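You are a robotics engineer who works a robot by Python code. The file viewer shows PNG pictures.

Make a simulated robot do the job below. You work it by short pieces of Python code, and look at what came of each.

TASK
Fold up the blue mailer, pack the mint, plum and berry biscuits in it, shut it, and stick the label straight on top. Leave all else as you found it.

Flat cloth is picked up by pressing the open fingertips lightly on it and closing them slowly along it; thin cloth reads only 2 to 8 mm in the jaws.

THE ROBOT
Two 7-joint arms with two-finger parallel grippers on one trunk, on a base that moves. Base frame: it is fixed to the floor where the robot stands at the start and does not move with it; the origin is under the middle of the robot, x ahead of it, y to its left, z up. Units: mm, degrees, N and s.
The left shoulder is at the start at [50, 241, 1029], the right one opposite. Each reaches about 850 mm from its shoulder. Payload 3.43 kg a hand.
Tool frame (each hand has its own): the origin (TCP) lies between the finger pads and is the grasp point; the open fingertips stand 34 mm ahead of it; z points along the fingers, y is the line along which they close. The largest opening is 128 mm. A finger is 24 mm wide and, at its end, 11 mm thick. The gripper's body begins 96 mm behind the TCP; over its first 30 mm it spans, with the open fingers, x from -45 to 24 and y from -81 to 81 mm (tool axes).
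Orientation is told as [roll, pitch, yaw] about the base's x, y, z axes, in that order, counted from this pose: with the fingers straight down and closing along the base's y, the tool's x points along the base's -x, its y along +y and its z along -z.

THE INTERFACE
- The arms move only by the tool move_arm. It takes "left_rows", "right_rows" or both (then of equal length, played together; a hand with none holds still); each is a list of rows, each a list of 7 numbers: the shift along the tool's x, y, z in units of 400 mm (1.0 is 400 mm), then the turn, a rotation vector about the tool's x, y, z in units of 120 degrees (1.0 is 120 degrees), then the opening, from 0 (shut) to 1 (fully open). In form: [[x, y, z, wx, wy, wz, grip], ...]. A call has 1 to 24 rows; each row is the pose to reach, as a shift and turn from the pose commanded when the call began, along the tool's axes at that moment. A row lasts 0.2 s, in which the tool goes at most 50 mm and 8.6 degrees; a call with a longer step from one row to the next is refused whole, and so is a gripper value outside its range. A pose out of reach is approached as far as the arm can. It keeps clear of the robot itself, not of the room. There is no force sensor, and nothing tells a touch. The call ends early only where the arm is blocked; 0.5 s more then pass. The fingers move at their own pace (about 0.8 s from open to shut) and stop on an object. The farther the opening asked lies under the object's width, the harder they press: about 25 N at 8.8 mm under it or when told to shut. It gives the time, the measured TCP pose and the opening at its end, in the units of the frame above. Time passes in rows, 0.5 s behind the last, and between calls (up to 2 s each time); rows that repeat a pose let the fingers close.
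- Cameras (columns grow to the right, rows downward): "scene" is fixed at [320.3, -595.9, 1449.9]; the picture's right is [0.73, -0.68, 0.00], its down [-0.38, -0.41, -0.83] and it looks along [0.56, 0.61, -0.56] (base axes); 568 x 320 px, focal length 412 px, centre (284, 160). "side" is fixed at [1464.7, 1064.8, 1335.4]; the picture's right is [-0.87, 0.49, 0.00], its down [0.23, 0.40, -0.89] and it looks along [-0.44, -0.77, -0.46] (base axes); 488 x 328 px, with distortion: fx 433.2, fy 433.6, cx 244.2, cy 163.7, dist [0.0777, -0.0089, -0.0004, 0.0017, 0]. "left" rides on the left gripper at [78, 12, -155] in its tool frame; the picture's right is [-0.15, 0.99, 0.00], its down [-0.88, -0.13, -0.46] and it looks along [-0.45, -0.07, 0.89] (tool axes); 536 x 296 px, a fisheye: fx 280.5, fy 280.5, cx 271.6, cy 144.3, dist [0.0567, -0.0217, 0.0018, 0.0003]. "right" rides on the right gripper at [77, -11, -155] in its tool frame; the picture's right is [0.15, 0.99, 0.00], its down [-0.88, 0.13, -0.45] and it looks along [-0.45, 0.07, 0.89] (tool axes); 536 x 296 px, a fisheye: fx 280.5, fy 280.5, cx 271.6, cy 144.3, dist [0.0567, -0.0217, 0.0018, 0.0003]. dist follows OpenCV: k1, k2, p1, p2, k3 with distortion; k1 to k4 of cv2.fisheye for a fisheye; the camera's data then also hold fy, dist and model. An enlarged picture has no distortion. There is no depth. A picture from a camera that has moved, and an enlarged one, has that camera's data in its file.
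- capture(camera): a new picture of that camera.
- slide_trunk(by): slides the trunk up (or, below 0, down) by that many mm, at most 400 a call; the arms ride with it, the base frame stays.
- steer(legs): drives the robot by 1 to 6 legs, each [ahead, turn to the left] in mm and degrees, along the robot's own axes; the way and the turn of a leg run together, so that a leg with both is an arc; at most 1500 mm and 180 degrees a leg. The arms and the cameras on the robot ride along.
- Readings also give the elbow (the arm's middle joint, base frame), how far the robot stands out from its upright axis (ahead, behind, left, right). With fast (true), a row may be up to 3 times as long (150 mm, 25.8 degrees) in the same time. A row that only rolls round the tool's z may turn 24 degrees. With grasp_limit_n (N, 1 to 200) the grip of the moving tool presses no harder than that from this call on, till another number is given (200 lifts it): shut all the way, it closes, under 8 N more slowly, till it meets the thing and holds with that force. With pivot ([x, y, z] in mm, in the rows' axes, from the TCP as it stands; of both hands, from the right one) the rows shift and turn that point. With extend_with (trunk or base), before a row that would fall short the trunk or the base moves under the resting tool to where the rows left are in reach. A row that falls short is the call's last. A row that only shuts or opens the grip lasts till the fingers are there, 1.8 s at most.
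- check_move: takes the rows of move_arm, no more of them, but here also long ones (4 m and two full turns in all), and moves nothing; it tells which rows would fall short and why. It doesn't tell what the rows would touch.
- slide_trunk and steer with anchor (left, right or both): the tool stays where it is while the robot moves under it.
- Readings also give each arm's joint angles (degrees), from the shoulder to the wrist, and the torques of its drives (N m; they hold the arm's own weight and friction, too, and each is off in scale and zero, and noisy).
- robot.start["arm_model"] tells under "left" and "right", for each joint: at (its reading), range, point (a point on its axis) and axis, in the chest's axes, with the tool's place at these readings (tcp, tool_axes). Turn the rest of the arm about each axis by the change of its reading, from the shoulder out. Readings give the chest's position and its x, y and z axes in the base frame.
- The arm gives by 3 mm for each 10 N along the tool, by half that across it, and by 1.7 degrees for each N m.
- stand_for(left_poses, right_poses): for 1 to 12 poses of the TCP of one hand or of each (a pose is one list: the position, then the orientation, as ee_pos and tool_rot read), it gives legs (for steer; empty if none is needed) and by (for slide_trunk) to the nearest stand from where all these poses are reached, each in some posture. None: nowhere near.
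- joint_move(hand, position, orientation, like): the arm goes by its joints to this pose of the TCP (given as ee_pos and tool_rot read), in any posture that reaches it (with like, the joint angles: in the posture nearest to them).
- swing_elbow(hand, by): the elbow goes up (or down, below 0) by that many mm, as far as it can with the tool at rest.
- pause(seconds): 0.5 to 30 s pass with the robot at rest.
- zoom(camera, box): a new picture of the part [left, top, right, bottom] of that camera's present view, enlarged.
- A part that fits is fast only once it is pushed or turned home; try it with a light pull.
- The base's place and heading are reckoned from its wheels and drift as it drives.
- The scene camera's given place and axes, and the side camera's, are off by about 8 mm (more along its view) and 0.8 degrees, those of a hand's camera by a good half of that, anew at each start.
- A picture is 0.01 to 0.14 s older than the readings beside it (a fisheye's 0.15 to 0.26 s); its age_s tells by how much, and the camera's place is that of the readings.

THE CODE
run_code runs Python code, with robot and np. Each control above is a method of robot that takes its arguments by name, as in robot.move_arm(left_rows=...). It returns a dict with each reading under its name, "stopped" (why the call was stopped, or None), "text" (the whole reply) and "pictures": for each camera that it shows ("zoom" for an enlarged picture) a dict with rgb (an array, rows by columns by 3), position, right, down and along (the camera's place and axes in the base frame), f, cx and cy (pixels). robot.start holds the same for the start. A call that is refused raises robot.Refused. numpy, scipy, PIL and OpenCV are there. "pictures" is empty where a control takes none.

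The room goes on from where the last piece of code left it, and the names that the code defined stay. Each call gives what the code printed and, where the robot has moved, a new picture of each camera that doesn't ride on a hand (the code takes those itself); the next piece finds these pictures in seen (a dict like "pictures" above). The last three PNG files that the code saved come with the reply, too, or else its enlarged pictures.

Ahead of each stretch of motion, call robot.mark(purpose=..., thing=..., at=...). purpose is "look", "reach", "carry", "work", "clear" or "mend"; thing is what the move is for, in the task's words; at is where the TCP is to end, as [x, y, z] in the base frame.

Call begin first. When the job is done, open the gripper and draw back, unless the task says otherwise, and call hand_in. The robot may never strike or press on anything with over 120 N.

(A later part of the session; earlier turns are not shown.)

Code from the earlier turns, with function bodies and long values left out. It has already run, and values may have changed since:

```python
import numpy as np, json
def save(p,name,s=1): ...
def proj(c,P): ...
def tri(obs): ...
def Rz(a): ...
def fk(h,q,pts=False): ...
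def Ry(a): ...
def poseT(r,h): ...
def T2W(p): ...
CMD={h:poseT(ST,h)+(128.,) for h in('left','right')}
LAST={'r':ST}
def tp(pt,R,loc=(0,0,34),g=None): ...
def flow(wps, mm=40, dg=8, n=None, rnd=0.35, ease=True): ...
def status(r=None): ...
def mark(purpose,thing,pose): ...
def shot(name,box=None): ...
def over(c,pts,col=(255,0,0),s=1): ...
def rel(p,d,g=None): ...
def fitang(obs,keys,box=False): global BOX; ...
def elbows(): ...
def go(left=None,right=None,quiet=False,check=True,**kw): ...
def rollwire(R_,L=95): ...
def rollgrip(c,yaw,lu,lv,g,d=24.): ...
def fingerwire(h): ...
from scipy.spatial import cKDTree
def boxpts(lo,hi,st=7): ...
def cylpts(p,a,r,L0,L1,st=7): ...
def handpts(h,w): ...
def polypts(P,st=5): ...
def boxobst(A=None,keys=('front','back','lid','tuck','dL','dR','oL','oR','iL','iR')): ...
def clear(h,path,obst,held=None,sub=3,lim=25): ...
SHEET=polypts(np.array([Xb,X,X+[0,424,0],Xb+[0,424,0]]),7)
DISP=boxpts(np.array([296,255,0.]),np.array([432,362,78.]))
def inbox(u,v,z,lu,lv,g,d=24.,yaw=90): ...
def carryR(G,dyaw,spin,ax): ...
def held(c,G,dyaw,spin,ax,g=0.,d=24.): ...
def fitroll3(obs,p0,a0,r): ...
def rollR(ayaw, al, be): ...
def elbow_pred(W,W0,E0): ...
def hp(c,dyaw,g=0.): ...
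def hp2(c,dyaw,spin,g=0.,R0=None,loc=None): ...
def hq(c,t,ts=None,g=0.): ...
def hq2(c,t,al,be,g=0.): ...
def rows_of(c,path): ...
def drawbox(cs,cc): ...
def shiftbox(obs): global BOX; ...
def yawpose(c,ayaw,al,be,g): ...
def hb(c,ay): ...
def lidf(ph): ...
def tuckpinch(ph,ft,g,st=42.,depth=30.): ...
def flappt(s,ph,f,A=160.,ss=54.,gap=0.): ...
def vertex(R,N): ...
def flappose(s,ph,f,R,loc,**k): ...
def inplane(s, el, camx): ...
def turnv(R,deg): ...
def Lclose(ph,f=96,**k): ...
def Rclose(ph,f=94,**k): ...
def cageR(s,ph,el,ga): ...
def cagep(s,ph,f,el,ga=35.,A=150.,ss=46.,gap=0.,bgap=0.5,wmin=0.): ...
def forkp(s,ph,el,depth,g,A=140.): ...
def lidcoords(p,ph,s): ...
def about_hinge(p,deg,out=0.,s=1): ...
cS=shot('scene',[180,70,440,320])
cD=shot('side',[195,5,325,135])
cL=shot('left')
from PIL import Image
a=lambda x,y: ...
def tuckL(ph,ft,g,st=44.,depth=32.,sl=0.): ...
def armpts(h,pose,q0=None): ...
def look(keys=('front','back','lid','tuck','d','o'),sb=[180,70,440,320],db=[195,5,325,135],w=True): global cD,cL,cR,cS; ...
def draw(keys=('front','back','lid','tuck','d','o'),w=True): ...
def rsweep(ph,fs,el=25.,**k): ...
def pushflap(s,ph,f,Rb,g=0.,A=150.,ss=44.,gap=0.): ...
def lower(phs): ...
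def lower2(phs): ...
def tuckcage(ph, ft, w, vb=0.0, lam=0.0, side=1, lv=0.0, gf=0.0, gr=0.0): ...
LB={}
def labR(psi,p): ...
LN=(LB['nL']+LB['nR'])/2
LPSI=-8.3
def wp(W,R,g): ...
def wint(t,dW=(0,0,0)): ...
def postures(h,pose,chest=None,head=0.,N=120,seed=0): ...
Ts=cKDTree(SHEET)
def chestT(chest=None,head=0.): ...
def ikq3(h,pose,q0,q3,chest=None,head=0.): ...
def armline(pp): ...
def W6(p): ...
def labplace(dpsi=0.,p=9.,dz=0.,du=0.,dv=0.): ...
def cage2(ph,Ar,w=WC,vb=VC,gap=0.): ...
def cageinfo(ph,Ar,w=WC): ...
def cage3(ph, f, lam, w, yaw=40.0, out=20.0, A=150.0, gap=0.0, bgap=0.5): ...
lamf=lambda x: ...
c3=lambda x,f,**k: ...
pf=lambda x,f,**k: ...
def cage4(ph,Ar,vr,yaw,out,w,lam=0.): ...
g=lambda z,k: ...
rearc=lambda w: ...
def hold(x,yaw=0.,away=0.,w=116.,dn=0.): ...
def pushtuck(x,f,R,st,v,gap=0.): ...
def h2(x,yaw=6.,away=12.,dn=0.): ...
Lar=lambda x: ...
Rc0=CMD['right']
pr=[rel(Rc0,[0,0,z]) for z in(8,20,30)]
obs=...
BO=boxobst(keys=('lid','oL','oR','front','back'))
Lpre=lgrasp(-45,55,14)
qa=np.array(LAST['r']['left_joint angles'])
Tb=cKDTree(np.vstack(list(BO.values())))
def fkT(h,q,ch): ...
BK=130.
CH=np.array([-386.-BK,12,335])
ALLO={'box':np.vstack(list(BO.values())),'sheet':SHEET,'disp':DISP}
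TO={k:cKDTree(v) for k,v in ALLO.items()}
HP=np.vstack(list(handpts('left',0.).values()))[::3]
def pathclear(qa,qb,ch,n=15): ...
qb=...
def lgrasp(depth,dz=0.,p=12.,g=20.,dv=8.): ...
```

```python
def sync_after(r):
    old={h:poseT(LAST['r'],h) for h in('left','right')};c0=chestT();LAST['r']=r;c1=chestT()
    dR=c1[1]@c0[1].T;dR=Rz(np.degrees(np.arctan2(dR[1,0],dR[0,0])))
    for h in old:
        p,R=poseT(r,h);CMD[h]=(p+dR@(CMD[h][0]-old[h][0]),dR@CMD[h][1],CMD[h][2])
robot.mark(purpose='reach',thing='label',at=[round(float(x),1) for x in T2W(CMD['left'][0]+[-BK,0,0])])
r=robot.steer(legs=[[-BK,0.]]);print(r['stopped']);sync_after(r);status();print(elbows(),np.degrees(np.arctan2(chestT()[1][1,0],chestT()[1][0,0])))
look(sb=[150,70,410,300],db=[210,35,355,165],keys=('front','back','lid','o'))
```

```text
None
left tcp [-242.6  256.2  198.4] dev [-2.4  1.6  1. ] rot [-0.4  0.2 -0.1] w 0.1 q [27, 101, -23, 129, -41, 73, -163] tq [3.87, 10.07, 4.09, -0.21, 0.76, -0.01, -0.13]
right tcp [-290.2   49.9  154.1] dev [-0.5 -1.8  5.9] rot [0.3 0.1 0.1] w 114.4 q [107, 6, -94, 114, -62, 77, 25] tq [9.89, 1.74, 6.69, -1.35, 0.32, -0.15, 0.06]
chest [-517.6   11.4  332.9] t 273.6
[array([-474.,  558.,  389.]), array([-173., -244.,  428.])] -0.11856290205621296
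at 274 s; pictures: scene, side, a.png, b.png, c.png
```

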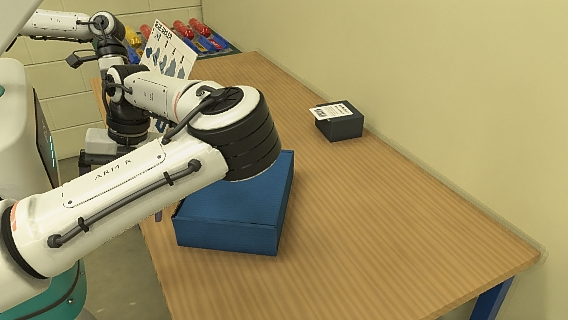

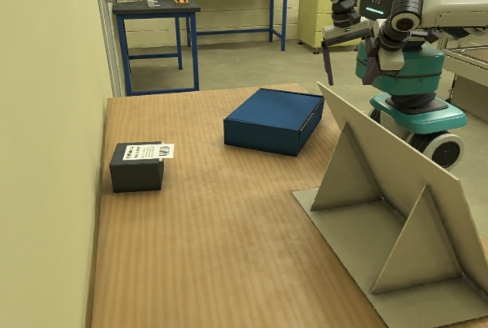

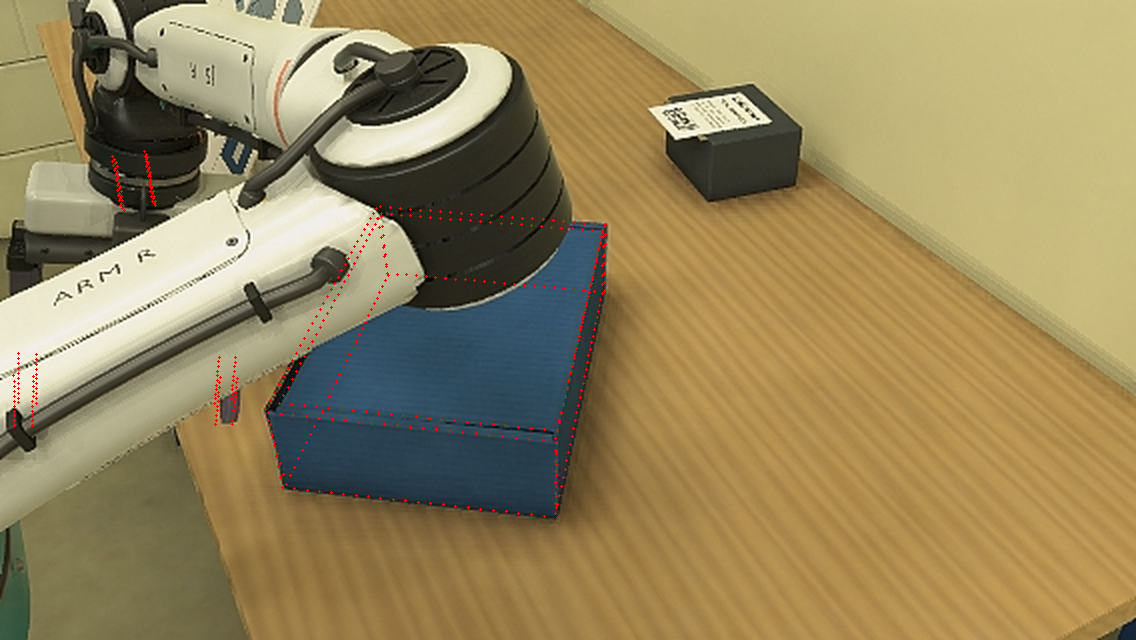

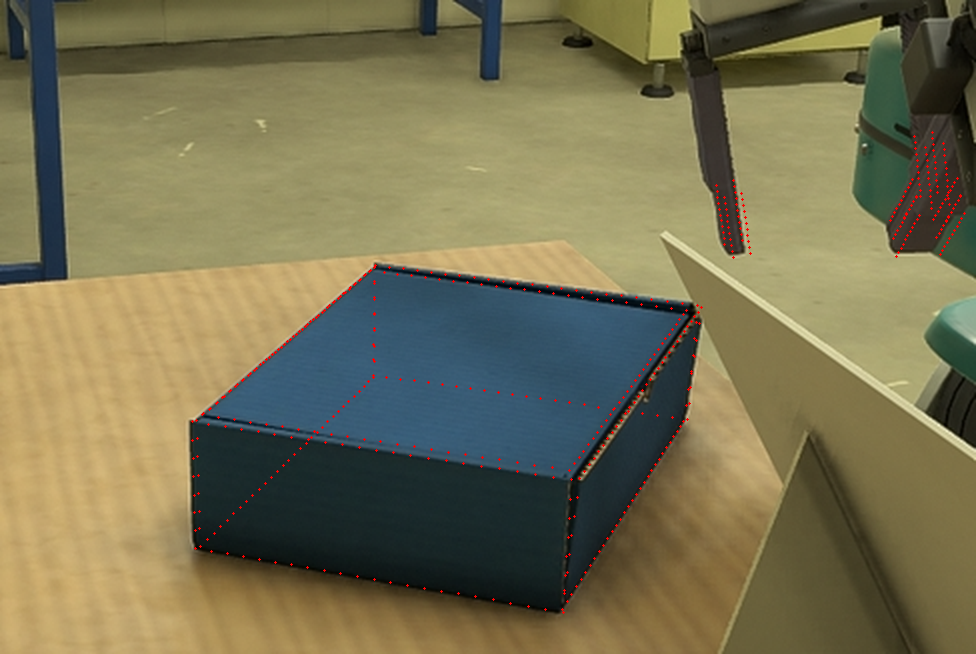

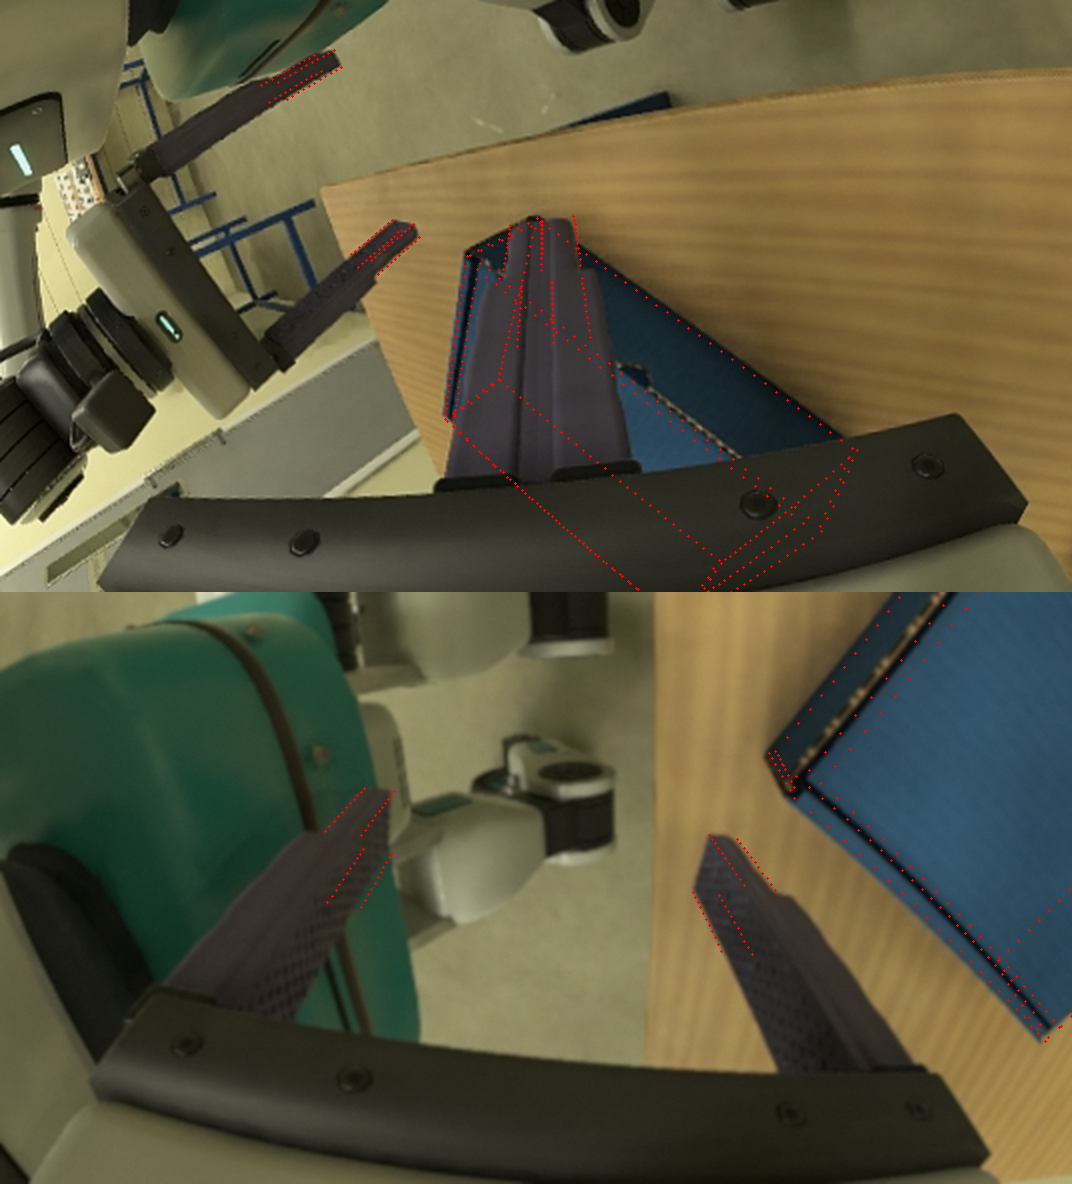

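```python
CH=chestT()[0];qa=np.array(LAST['r']['left_joint angles'])
Lj=tp((236,306,164),labR(1,17),(0,0,34),0.)
qb,e,pp=ikq3('left',Lj,[96,47,-120,89,-1,-38,-159],-120,CH);print(qb.round(),e,pathclear(qa,qb,CH))
w6=W6(Lj);mark('reach','label',Lj)
r=robot.joint_move(hand='left',position=w6[:3],orientation=w6[3:],like=[float(x) for x in qb.round(1)]);print(r['stopped'],r['text'][:300])
LAST['r']=r;CMD['left']=Lj;status();print(elbows())
```

```text
[  99.   47. -120.   91.    5.  -40. -164.] 1.3073986337985843e-12 ({'box': 53, 'sheet': 78, 'disp': 101, 'arm': 122}, 95, 167)
None time: 276.9
left_ee_pos: [1062.2, 162.6, 974.5]
left_tool_rot: [-72.8, 0.1, 76.1]
left_gripper_width: 0.1
left_joint angles: [98.2, 47.5, -118.8, 90.9, 5.5, -39.7, -164.8]
left_joint torques: [11.76, 1.99, 5.37, -0.59, -0.57, -0.01, -0.19]
left_elbow: [671.7, 433.8, 1159.6]
right_ee_pos: [520.0, 41.
left tcp [202.4 306.1 174.4] dev [-1.1  0.7  0.5] rot [-0.1  0.2  0. ] w 0.1 q [98, 48, -119, 91, 6, -40, -165] tq [11.76, 1.99, 5.37, -0.59, -0.57, -0.01, -0.19]
right tcp [-290.4   49.7  153.7] dev [-0.8 -1.9  5.5] rot [0.2 0.2 0.1] w 114.4 q [107, 6, -94, 114, -62, 77, 25] tq [10.38, 1.1, 7.11, -1.31, 0.41, -0.12, 0.05]
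chest [-517.4   12.1  336.3] t 276.9
[array([-245.,  468.,  360.]), array([-173., -244.,  428.])]
at 277 s; pictures: scene, side
```

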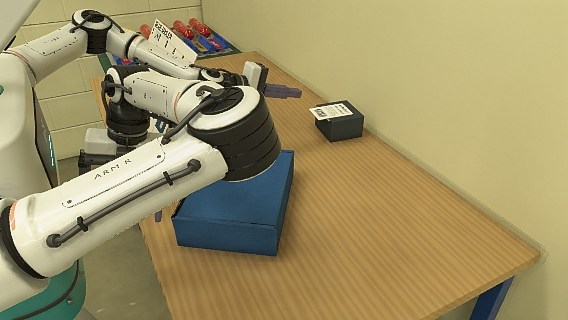

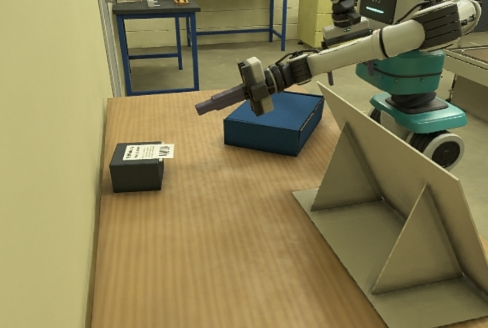

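```python
def labpts(): return np.vstack([np.linspace(LB[i],LB[j],16) for i,j in(('nL','nR'),('nR','fR'),('fR','fL'),('fL','nL'))])
def looklab(sb=[250,70,375,150],db=[100,85,250,198],lb=None):
    global cS,cD,cL
    cS=shot('scene',sb);cD=shot('side',db);cL=shot('left',lb);W=np.vstack([labpts(),fingerwire('left')])
    Image.fromarray(over(cS,W,s=2)).save('/tmp/a.png');Image.fromarray(over(cD,W,s=2)).save('/tmp/b.png');Image.fromarray(over(cL,W,s=2)).save('/tmp/c.png')
looklab(lb=[230,60,420,230])
```

```text
at 277 s; pictures: a.png, b.png, c.png
```

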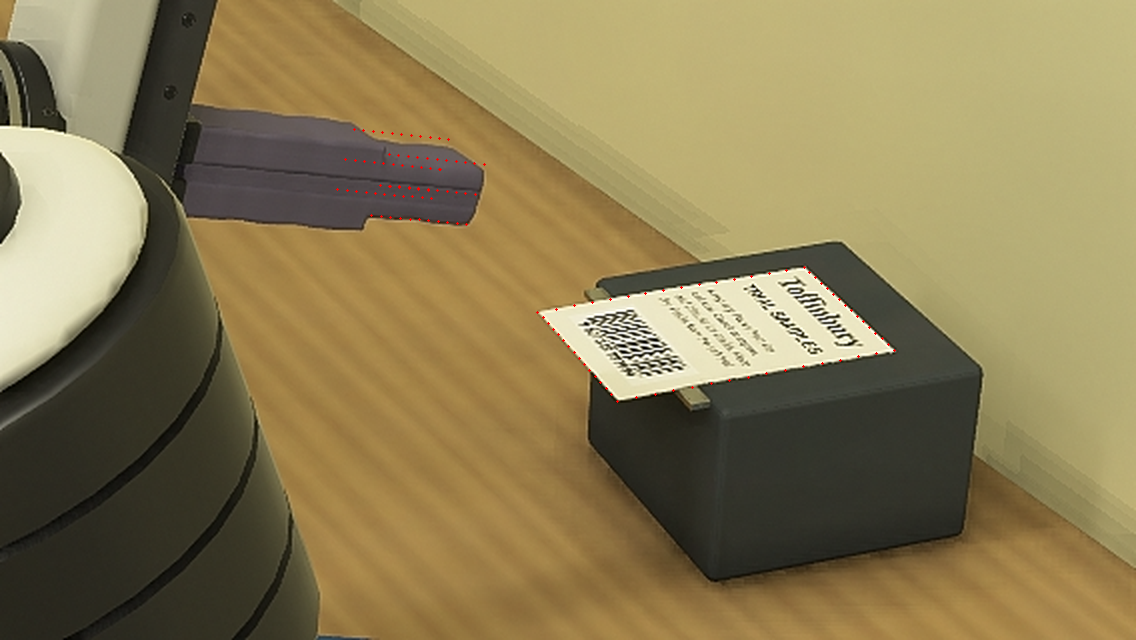

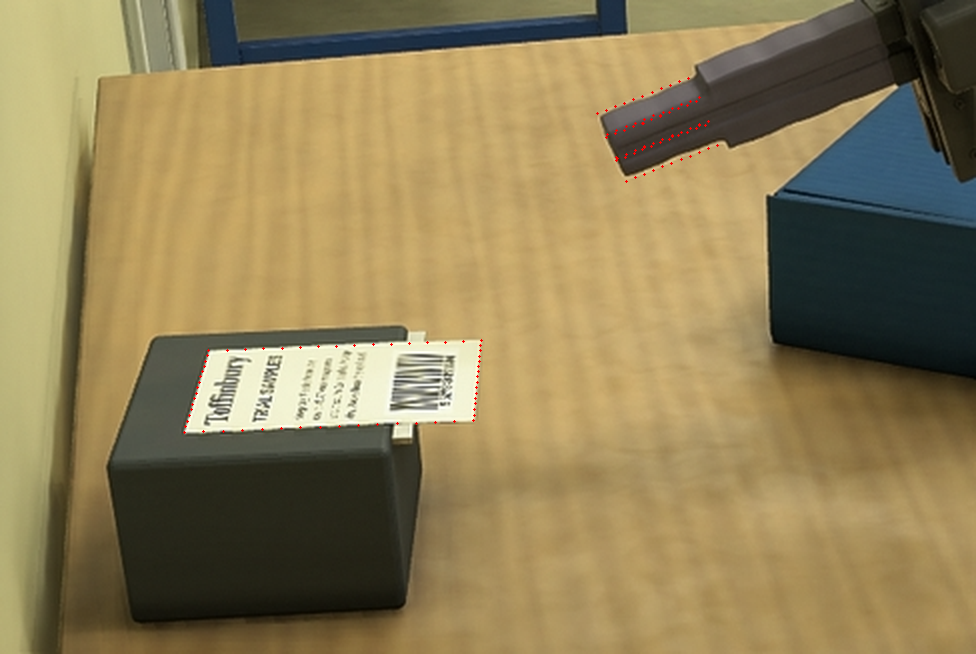

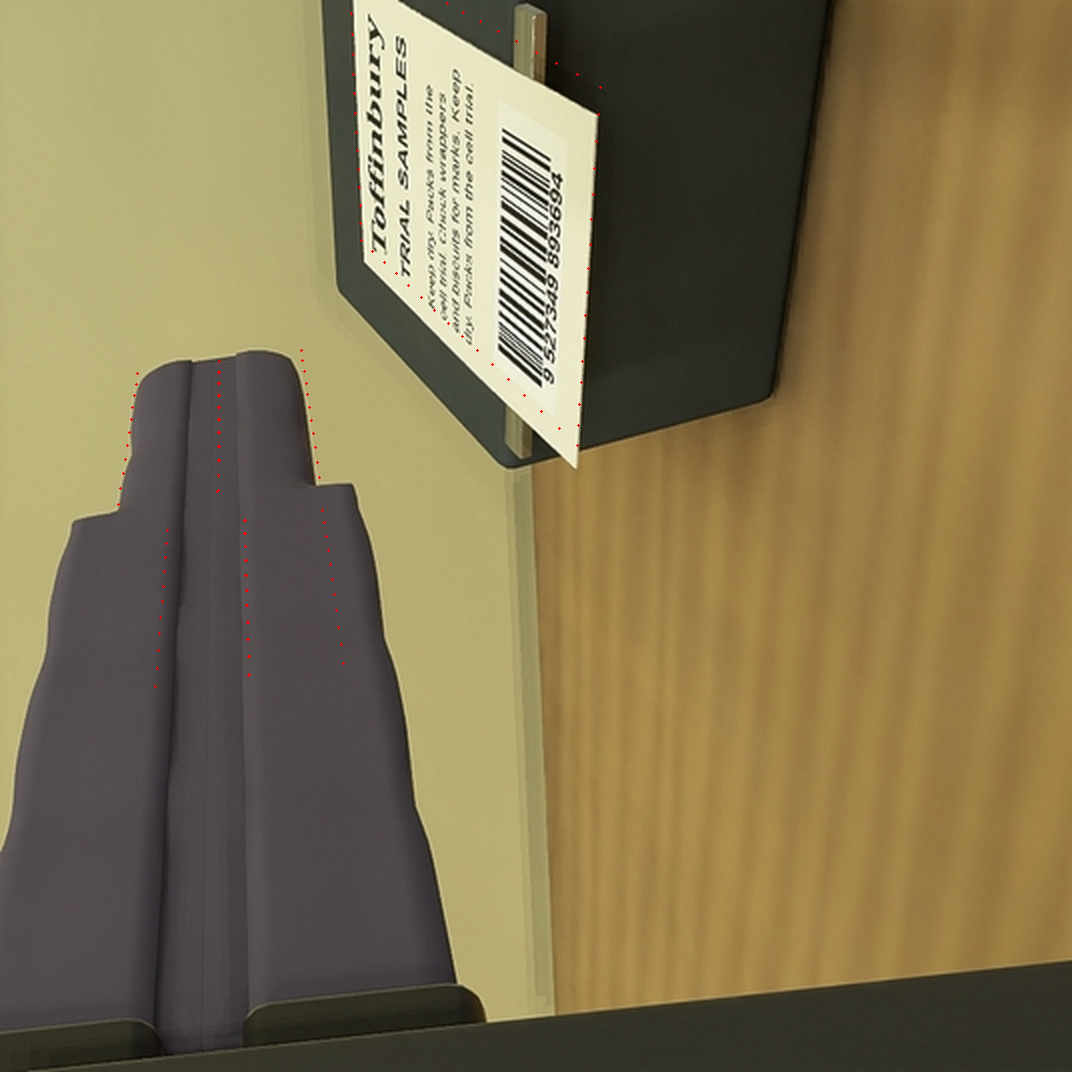

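```python
def lgrasp(depth,dz=0.,p=12.,g=22.,dv=11.): return rel(tp(LN+Rz(LPSI)@[depth,dv,dz],labR(LPSI,p),(0,0,34),g),[0.5,0,-1.])
pl=flow([CMD['left'],lgrasp(-34,16),lgrasp(-10,3.),lgrasp(17,-1.5)],mm=24,dg=5)
clear('left',pl,{**BO,'sheet':SHEET},lim=60)
mark('reach','label',pl[-1])
go(left=pl)
looklab(sb=[270,80,375,150],db=[105,115,235,198],lb=[190,60,350,200])
```

```text
clearance {('body', 'lid'): (30.5, 3.7), ('body', 'oL'): (21.6, 4.0), ('body', 'sheet'): (45.1, 3.0), ('body', 'table'): (23.2, 6.0), ('fingers', 'table'): (49.9, 6.0)}
left tcp [282.7 334.7  78.8] dev [-1.3 -0.5  0.3] rot [0.2 0.1 0. ] w 22.0 q [67, 35, -86, 48, -62, -9, -125] tq [12.85, 4.71, 3.52, 2.14, -0.11, -0.41, -0.07]
right tcp [-290.6   49.9  154. ] dev [-0.9 -1.8  5.8] rot [0.3 0.1 0.1] w 114.4 q [107, 6, -94, 114, -62, 77, 25] tq [10.14, 1.35, 6.82, -1.27, 0.33, -0.16, 0.03]
chest [-517.4   12.1  336.2] t 279.2
elbows [array([-224.,  415.,  233.]), array([-173., -244.,  428.])]
at 279 s; pictures: scene, side, a.png, b.png, c.png
```

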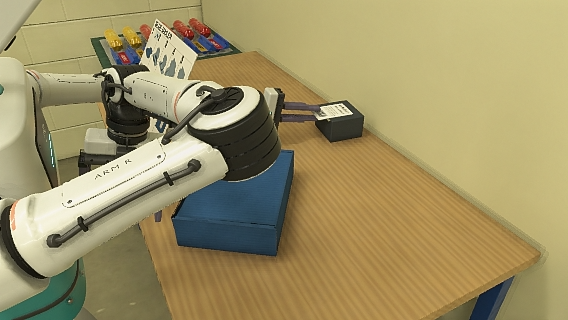

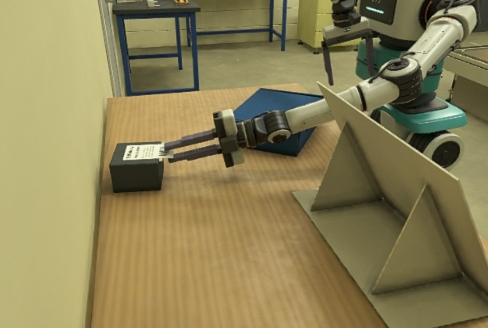

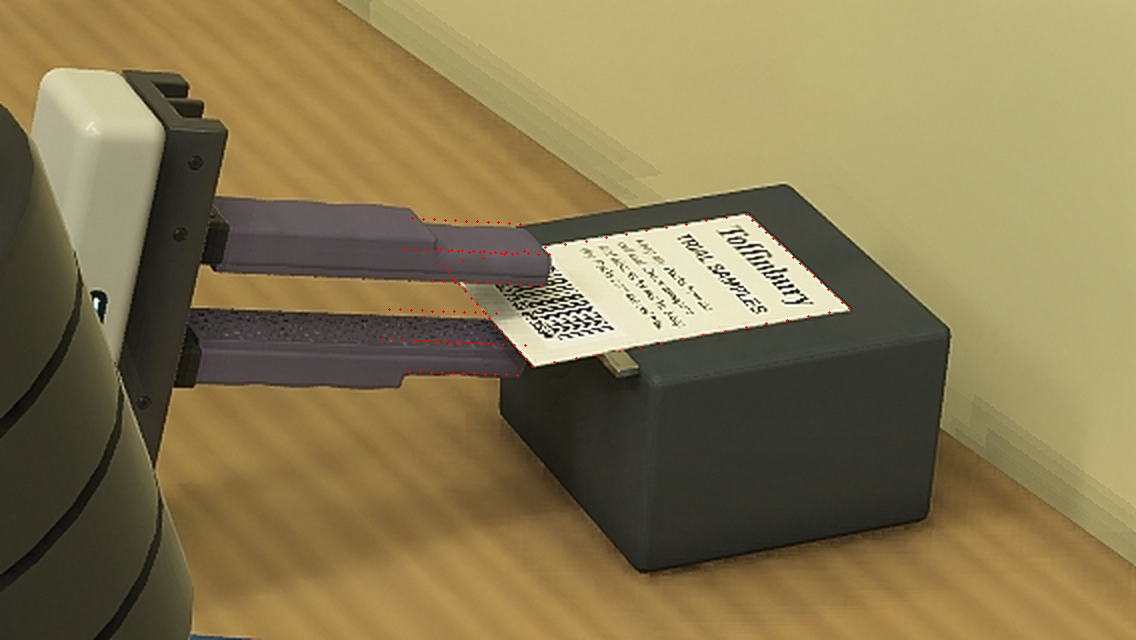

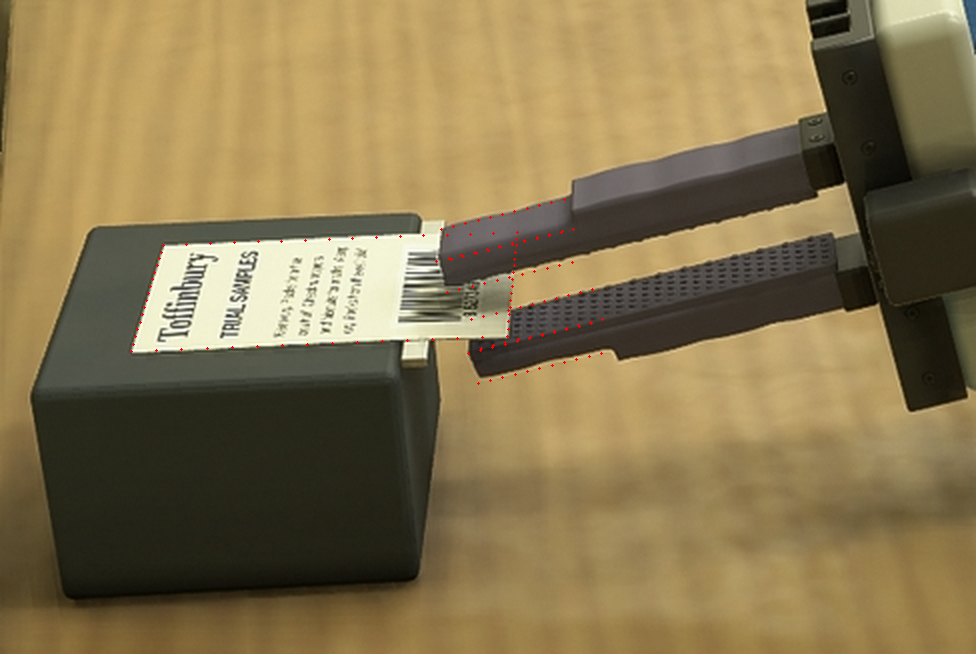

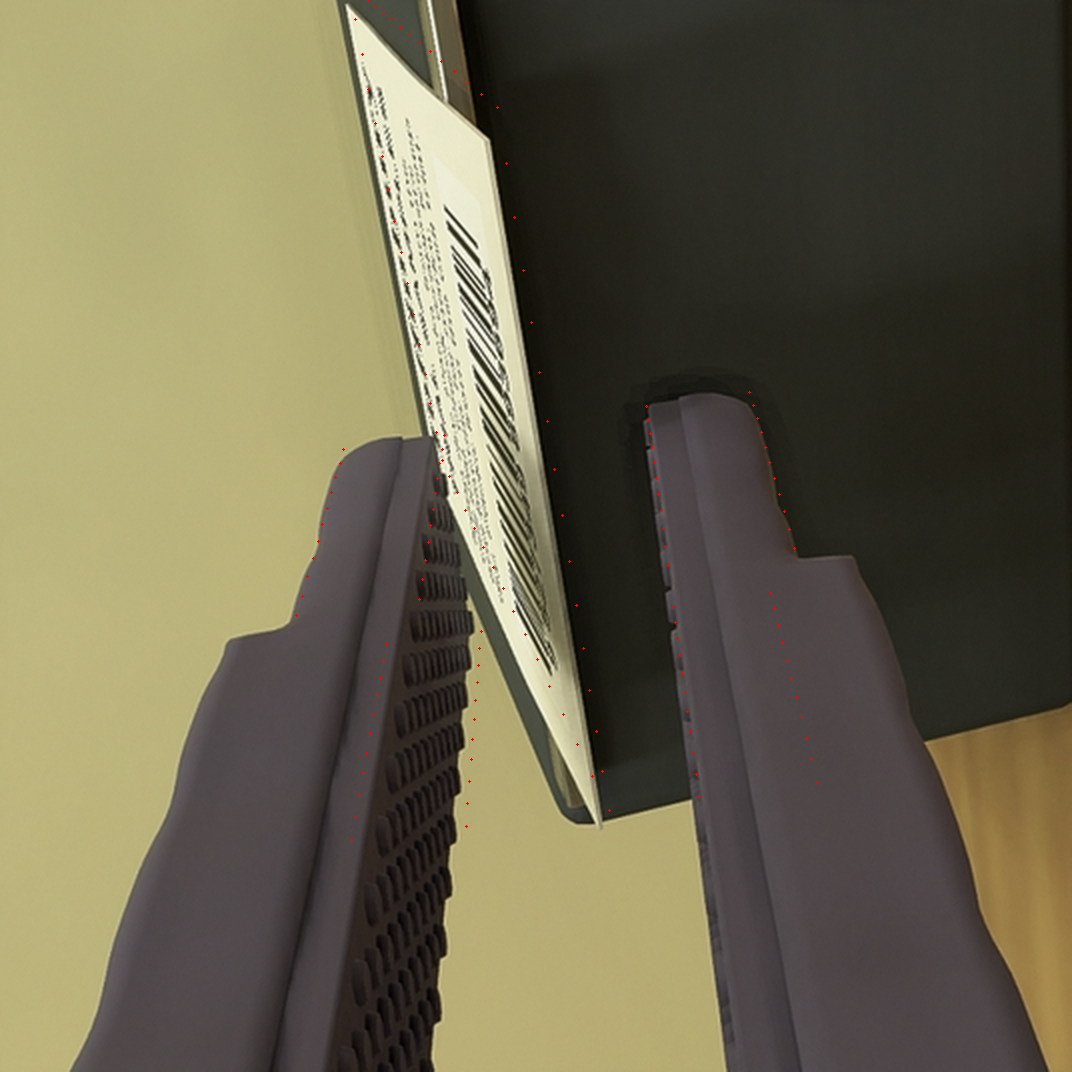

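```python
Lc0=CMD['left']
pl=[rel(Lc0,[0.5,0,z],0.) for z in(1.,2.5,5.,9.)]
mark('work','label (pinch and peel it off the dispenser)',pl[-1])
go(left=pl)
looklab(sb=[270,80,375,150],db=[105,115,235,198],lb=[190,60,350,200])
```

```text
left tcp [284.9 335.6  86.1] dev [ 0.3  0.3 -1.4] rot [ 0.2 -0.   0.1] w 0.4 q [68, 36, -88, 49, -59, -10, -126] tq [12.3, 5.1, 3.87, 1.96, -0.09, -0.47, -0.15]
right tcp [-290.5   49.8  153.9] dev [-0.9 -1.9  5.7] rot [0.3 0.1 0.1] w 114.4 q [107, 6, -94, 114, -62, 77, 25] tq [10.54, 0.97, 6.91, -1.47, 0.38, -0.11, 0.01]
chest [-517.4   12.   336.2] t 280.3
elbows [array([-224.,  415.,  240.]), array([-173., -244.,  428.])]
at 280 s; pictures: scene, side, a.png, b.png, c.png
```

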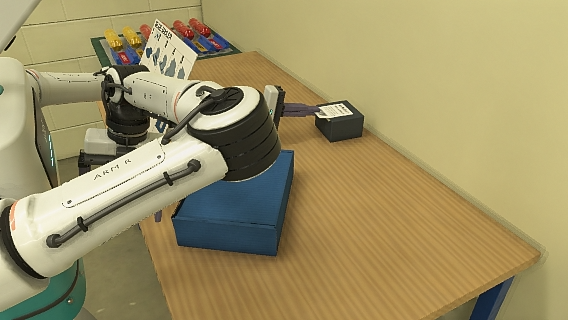

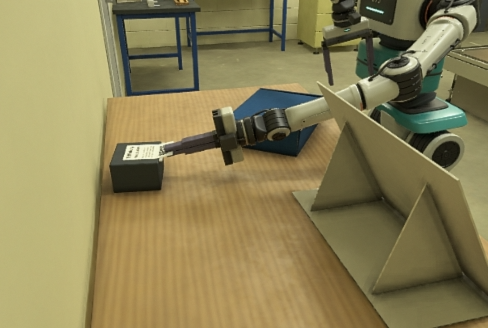

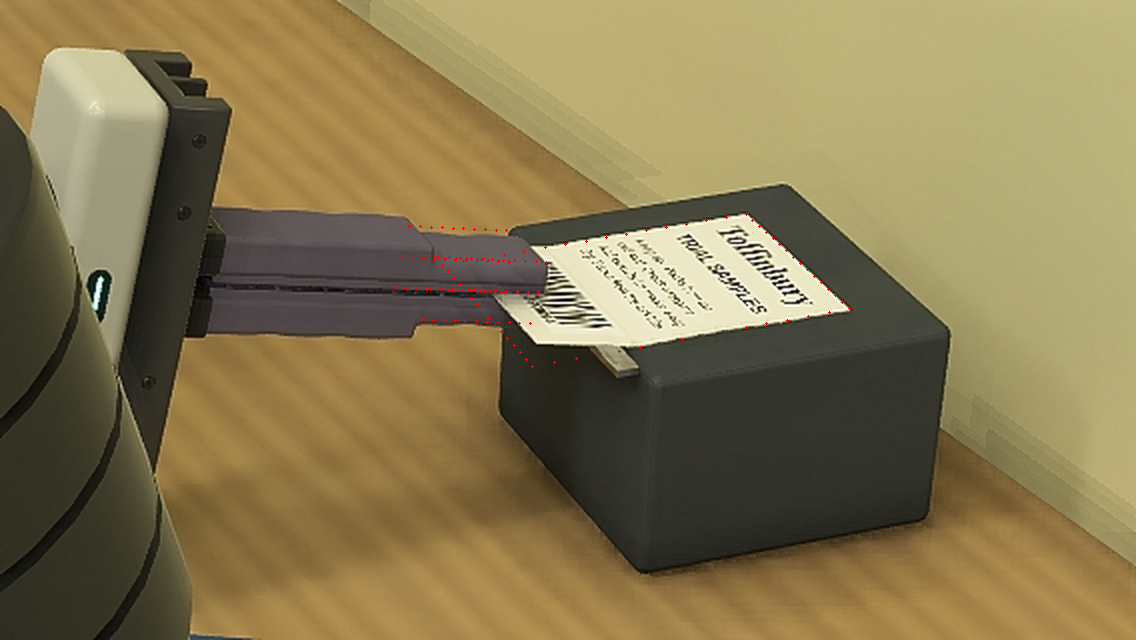

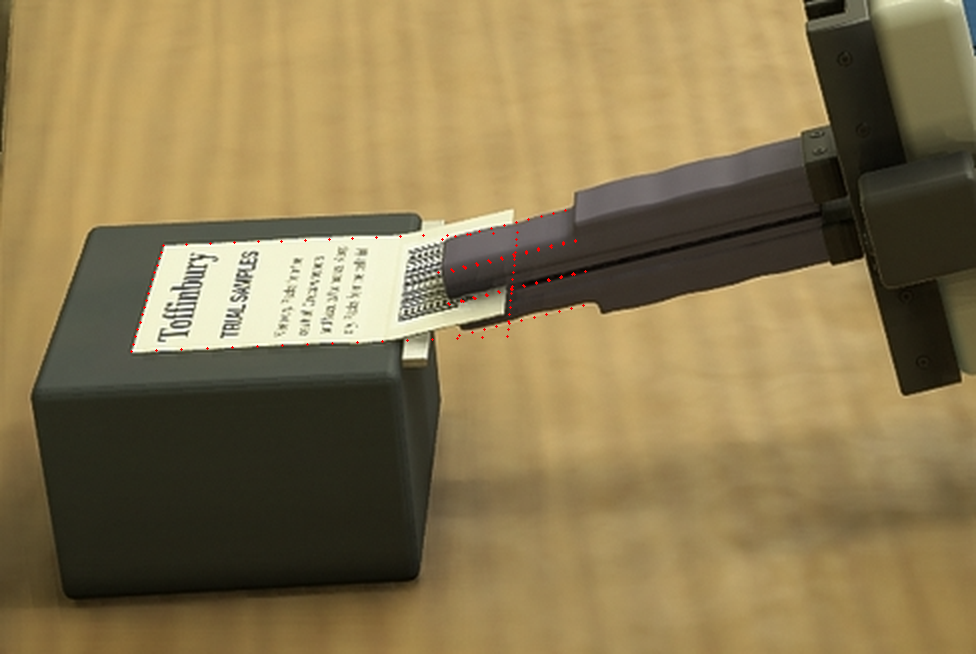

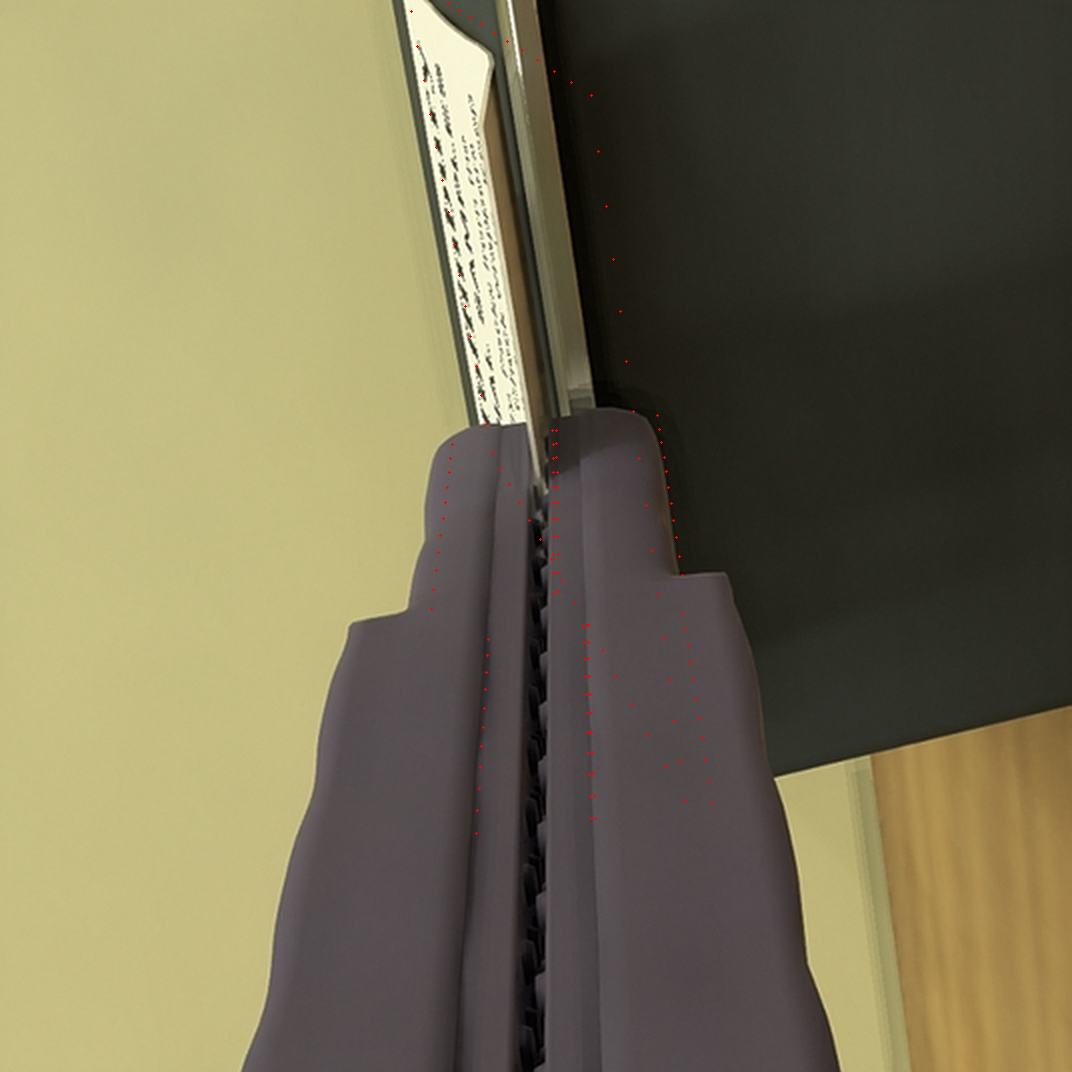

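```python
Lc0=CMD['left'];uL=Rz(LPSI)@np.array([1.,0,0])
pl=[rel(Lc0,uL*f+[0,0,z]) for z,f in((7,0.8),(15,2.4),(23,4.6),(31,6.8),(40,8.5),(48,9.))]
mark('work','label (peel it off the dispenser)',pl[-1])
go(left=pl)
looklab(sb=[270,70,375,150],db=[105,110,235,198],lb=[190,20,400,200])
```

```text
left tcp [294.  333.8 134.5] dev [ 0.6 -0.2 -1. ] rot [0.3 0.1 0. ] w 0.4 q [79, 37, -101, 52, -42, -10, -133] tq [12.75, 3.45, 4.45, 0.06, -0.14, -0.38, -0.06]
right tcp [-290.5   49.8  154. ] dev [-0.9 -1.9  5.8] rot [0.3 0.1 0.1] w 114.4 q [107, 6, -94, 114, -62, 77, 25] tq [10.34, 1.34, 6.75, -1.37, 0.34, -0.14, 0.03]
chest [-517.4   12.1  336.2] t 282.4
elbows [array([-213.,  423.,  284.]), array([-173., -244.,  428.])]
at 282 s; pictures: scene, side, a.png, b.png, c.png
```

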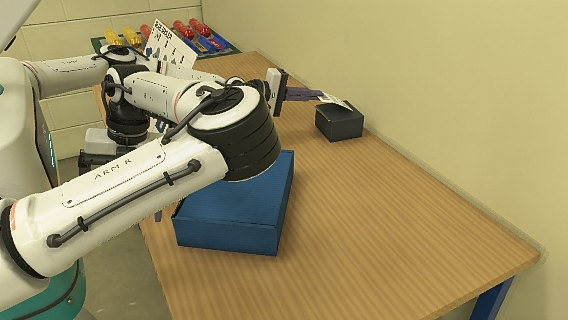

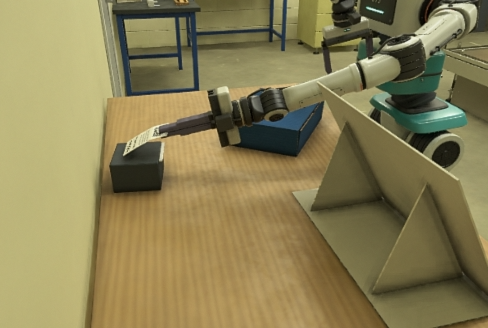

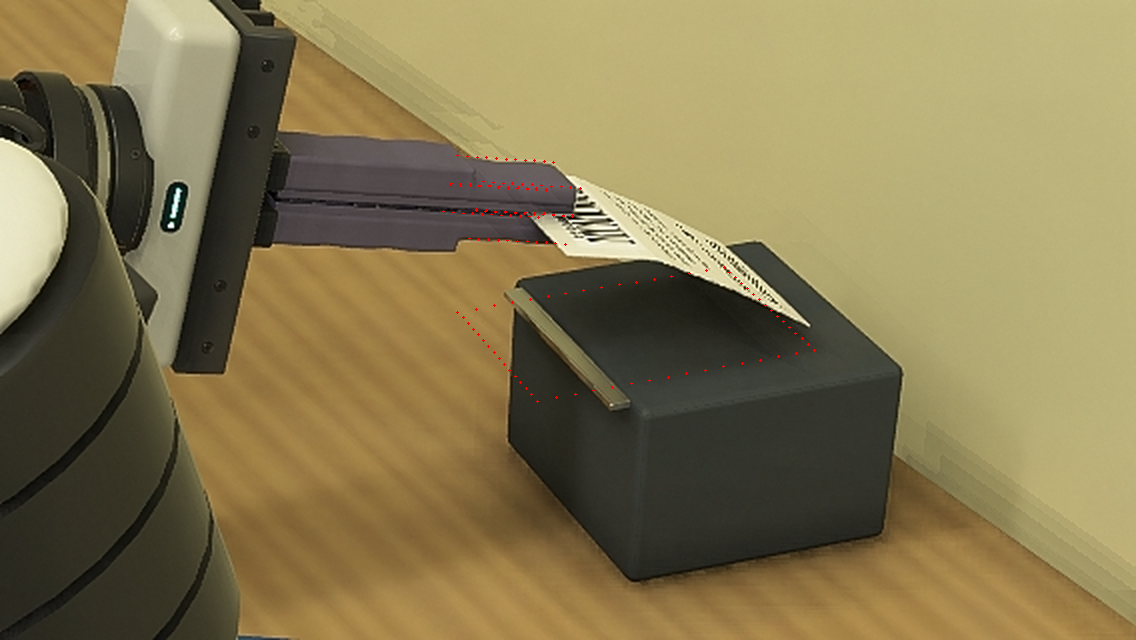

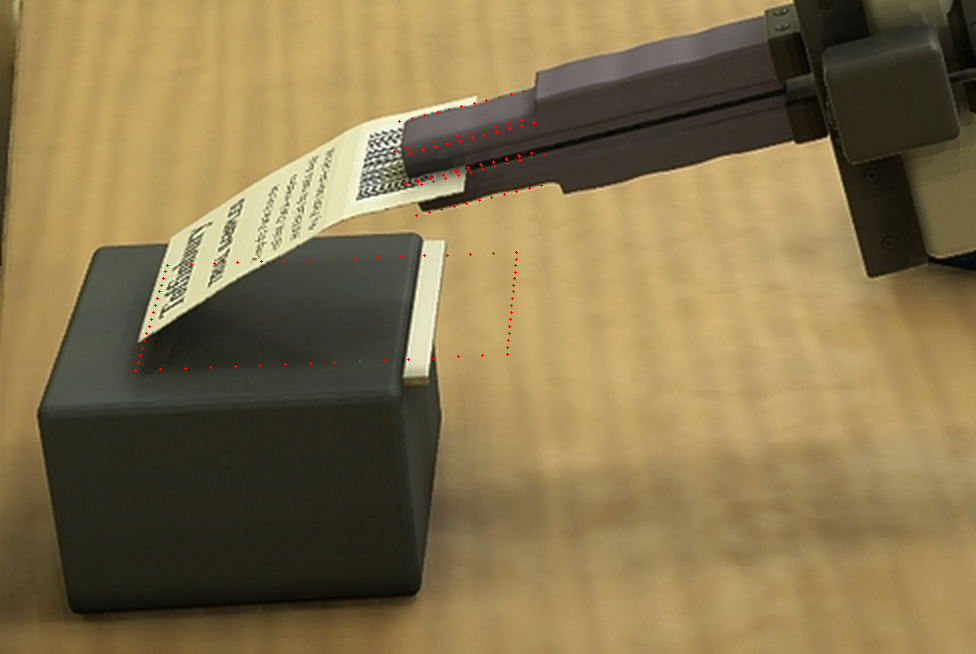

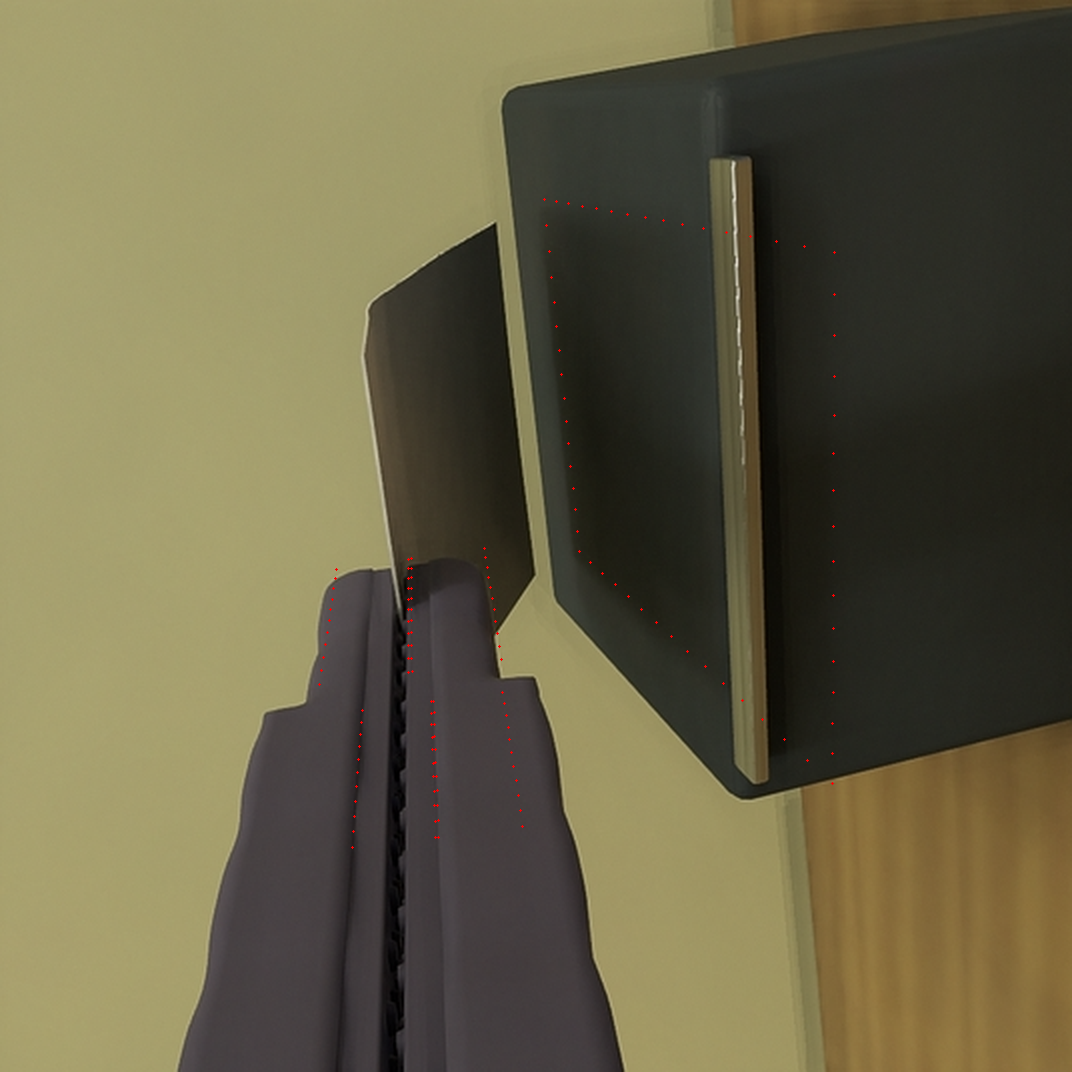

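```python
p,R=poseT(LAST['r'],'left')
M={'fR':[(cS,a(809,325)),(cD,a(169,240))],'nR':[(cS,a(566,255)),(cD,a(476,97))],'hR':[(cS,a(655,260)),(cD,a(357,127))],'fL':[(cD,a(139,341)),(cL,a(534,574))],'fR2':[(cD,a(169,240)),(cL,a(495,223))],'nR2':[(cD,a(476,97)),(cL,a(364,355))]}
for k,o in M.items():
    X,e=tri(o);print(k,X.round(1),e,((X-p)@R-[0,0,34]).round(1))
from scipy.optimize import least_squares
def labmodel(x):
    # in the tool frame: x0 side offset, depth, yaw, bend1, bend2, y offset
    x0,dep,yw,b1,b2,y0=x;P=[np.array([0,0,0.])];an=0
    for b in(0,b1,b2):
        an+=np.radians(b);P.append(P[-1]+38*np.array([0,np.sin(an),np.cos(an)]))
    Q={}
    for n_,q_ in zip('nhmf',P):
        for s_,sx in(('R',38),('L',-38)): Q[n_+s_]=Ry(yw)@(q_+[sx,0,0])+[x0,y0,34-dep]
    return Q
lobs=[(cS,a(809,325),'fR'),(cD,a(169,240),'fR'),(cS,a(566,255),'nR'),(cD,a(476,97),'nR'),(cS,a(655,260),'hR'),(cD,a(357,127),'hR'),(cD,a(139,341),'fL'),(cD,a(464,191),'nL'),(cD,a(343,218),'hL'),(cL,a(534,574),'fL'),(cL,a(495,223),'fR'),(cL,a(364,355),'nR')]
def fl(x):
    Q=labmodel(x[:6]);r=[]
    for c,uv,k in lobs:
        X=p+R@Q[k]+(x[6:9] if c is not cL else 0);r+=list((proj(c,X)[0]-uv)*np.linalg.norm(c['position']-X)/c['f'])
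    return np.r_[r,x[6:9]/4,x[5]]
s=least_squares(fl,[8,16,0,15,3,0,0,0,0],loss='soft_l1');LM=s.x[:6];print(s.x.round(1),s.fun.round(1))
z=shot('side',[118,120,172,160]);save(z,'/tmp/a.png',2)
```

```text
fR [403.6 270.7  85.1] [0.1, 0.1] [46.9 23.4 91.2]
nR [301.2 284.8 130.8] [0.0, 0.0] [ 47.4   0.4 -19.4]
hR [339.1 281.5 122.4] [1.0, 1.0] [45.3  0.7 19.4]
fL [413.9 345.1  86.4] [0.4, 0.4] [-28.2  22.7  90.5]
fR2 [403.7 270.9  85.8] [0.5, 0.5] [46.6 22.8 91.1]
nR2 [301.4 286.  131.7] [0.4, 0.4] [ 46.2  -0.4 -19.6]
[ 8.6 18.2  0.  14.5  6.1 -0.5 -1.4 -0.5 -0.6] [ 0.1 -0.1  0.4 -0.3 -0.1 -0.2  0.   0.   1.1 -0.2  1.8 -0.8 -0.5  0.4
  0.   0.3 -0.1  1.   0.1  0.6  0.1 -0.   0.3 -0.6 -0.4 -0.1 -0.1 -0.5]
at 282 s; pictures: a.png
```

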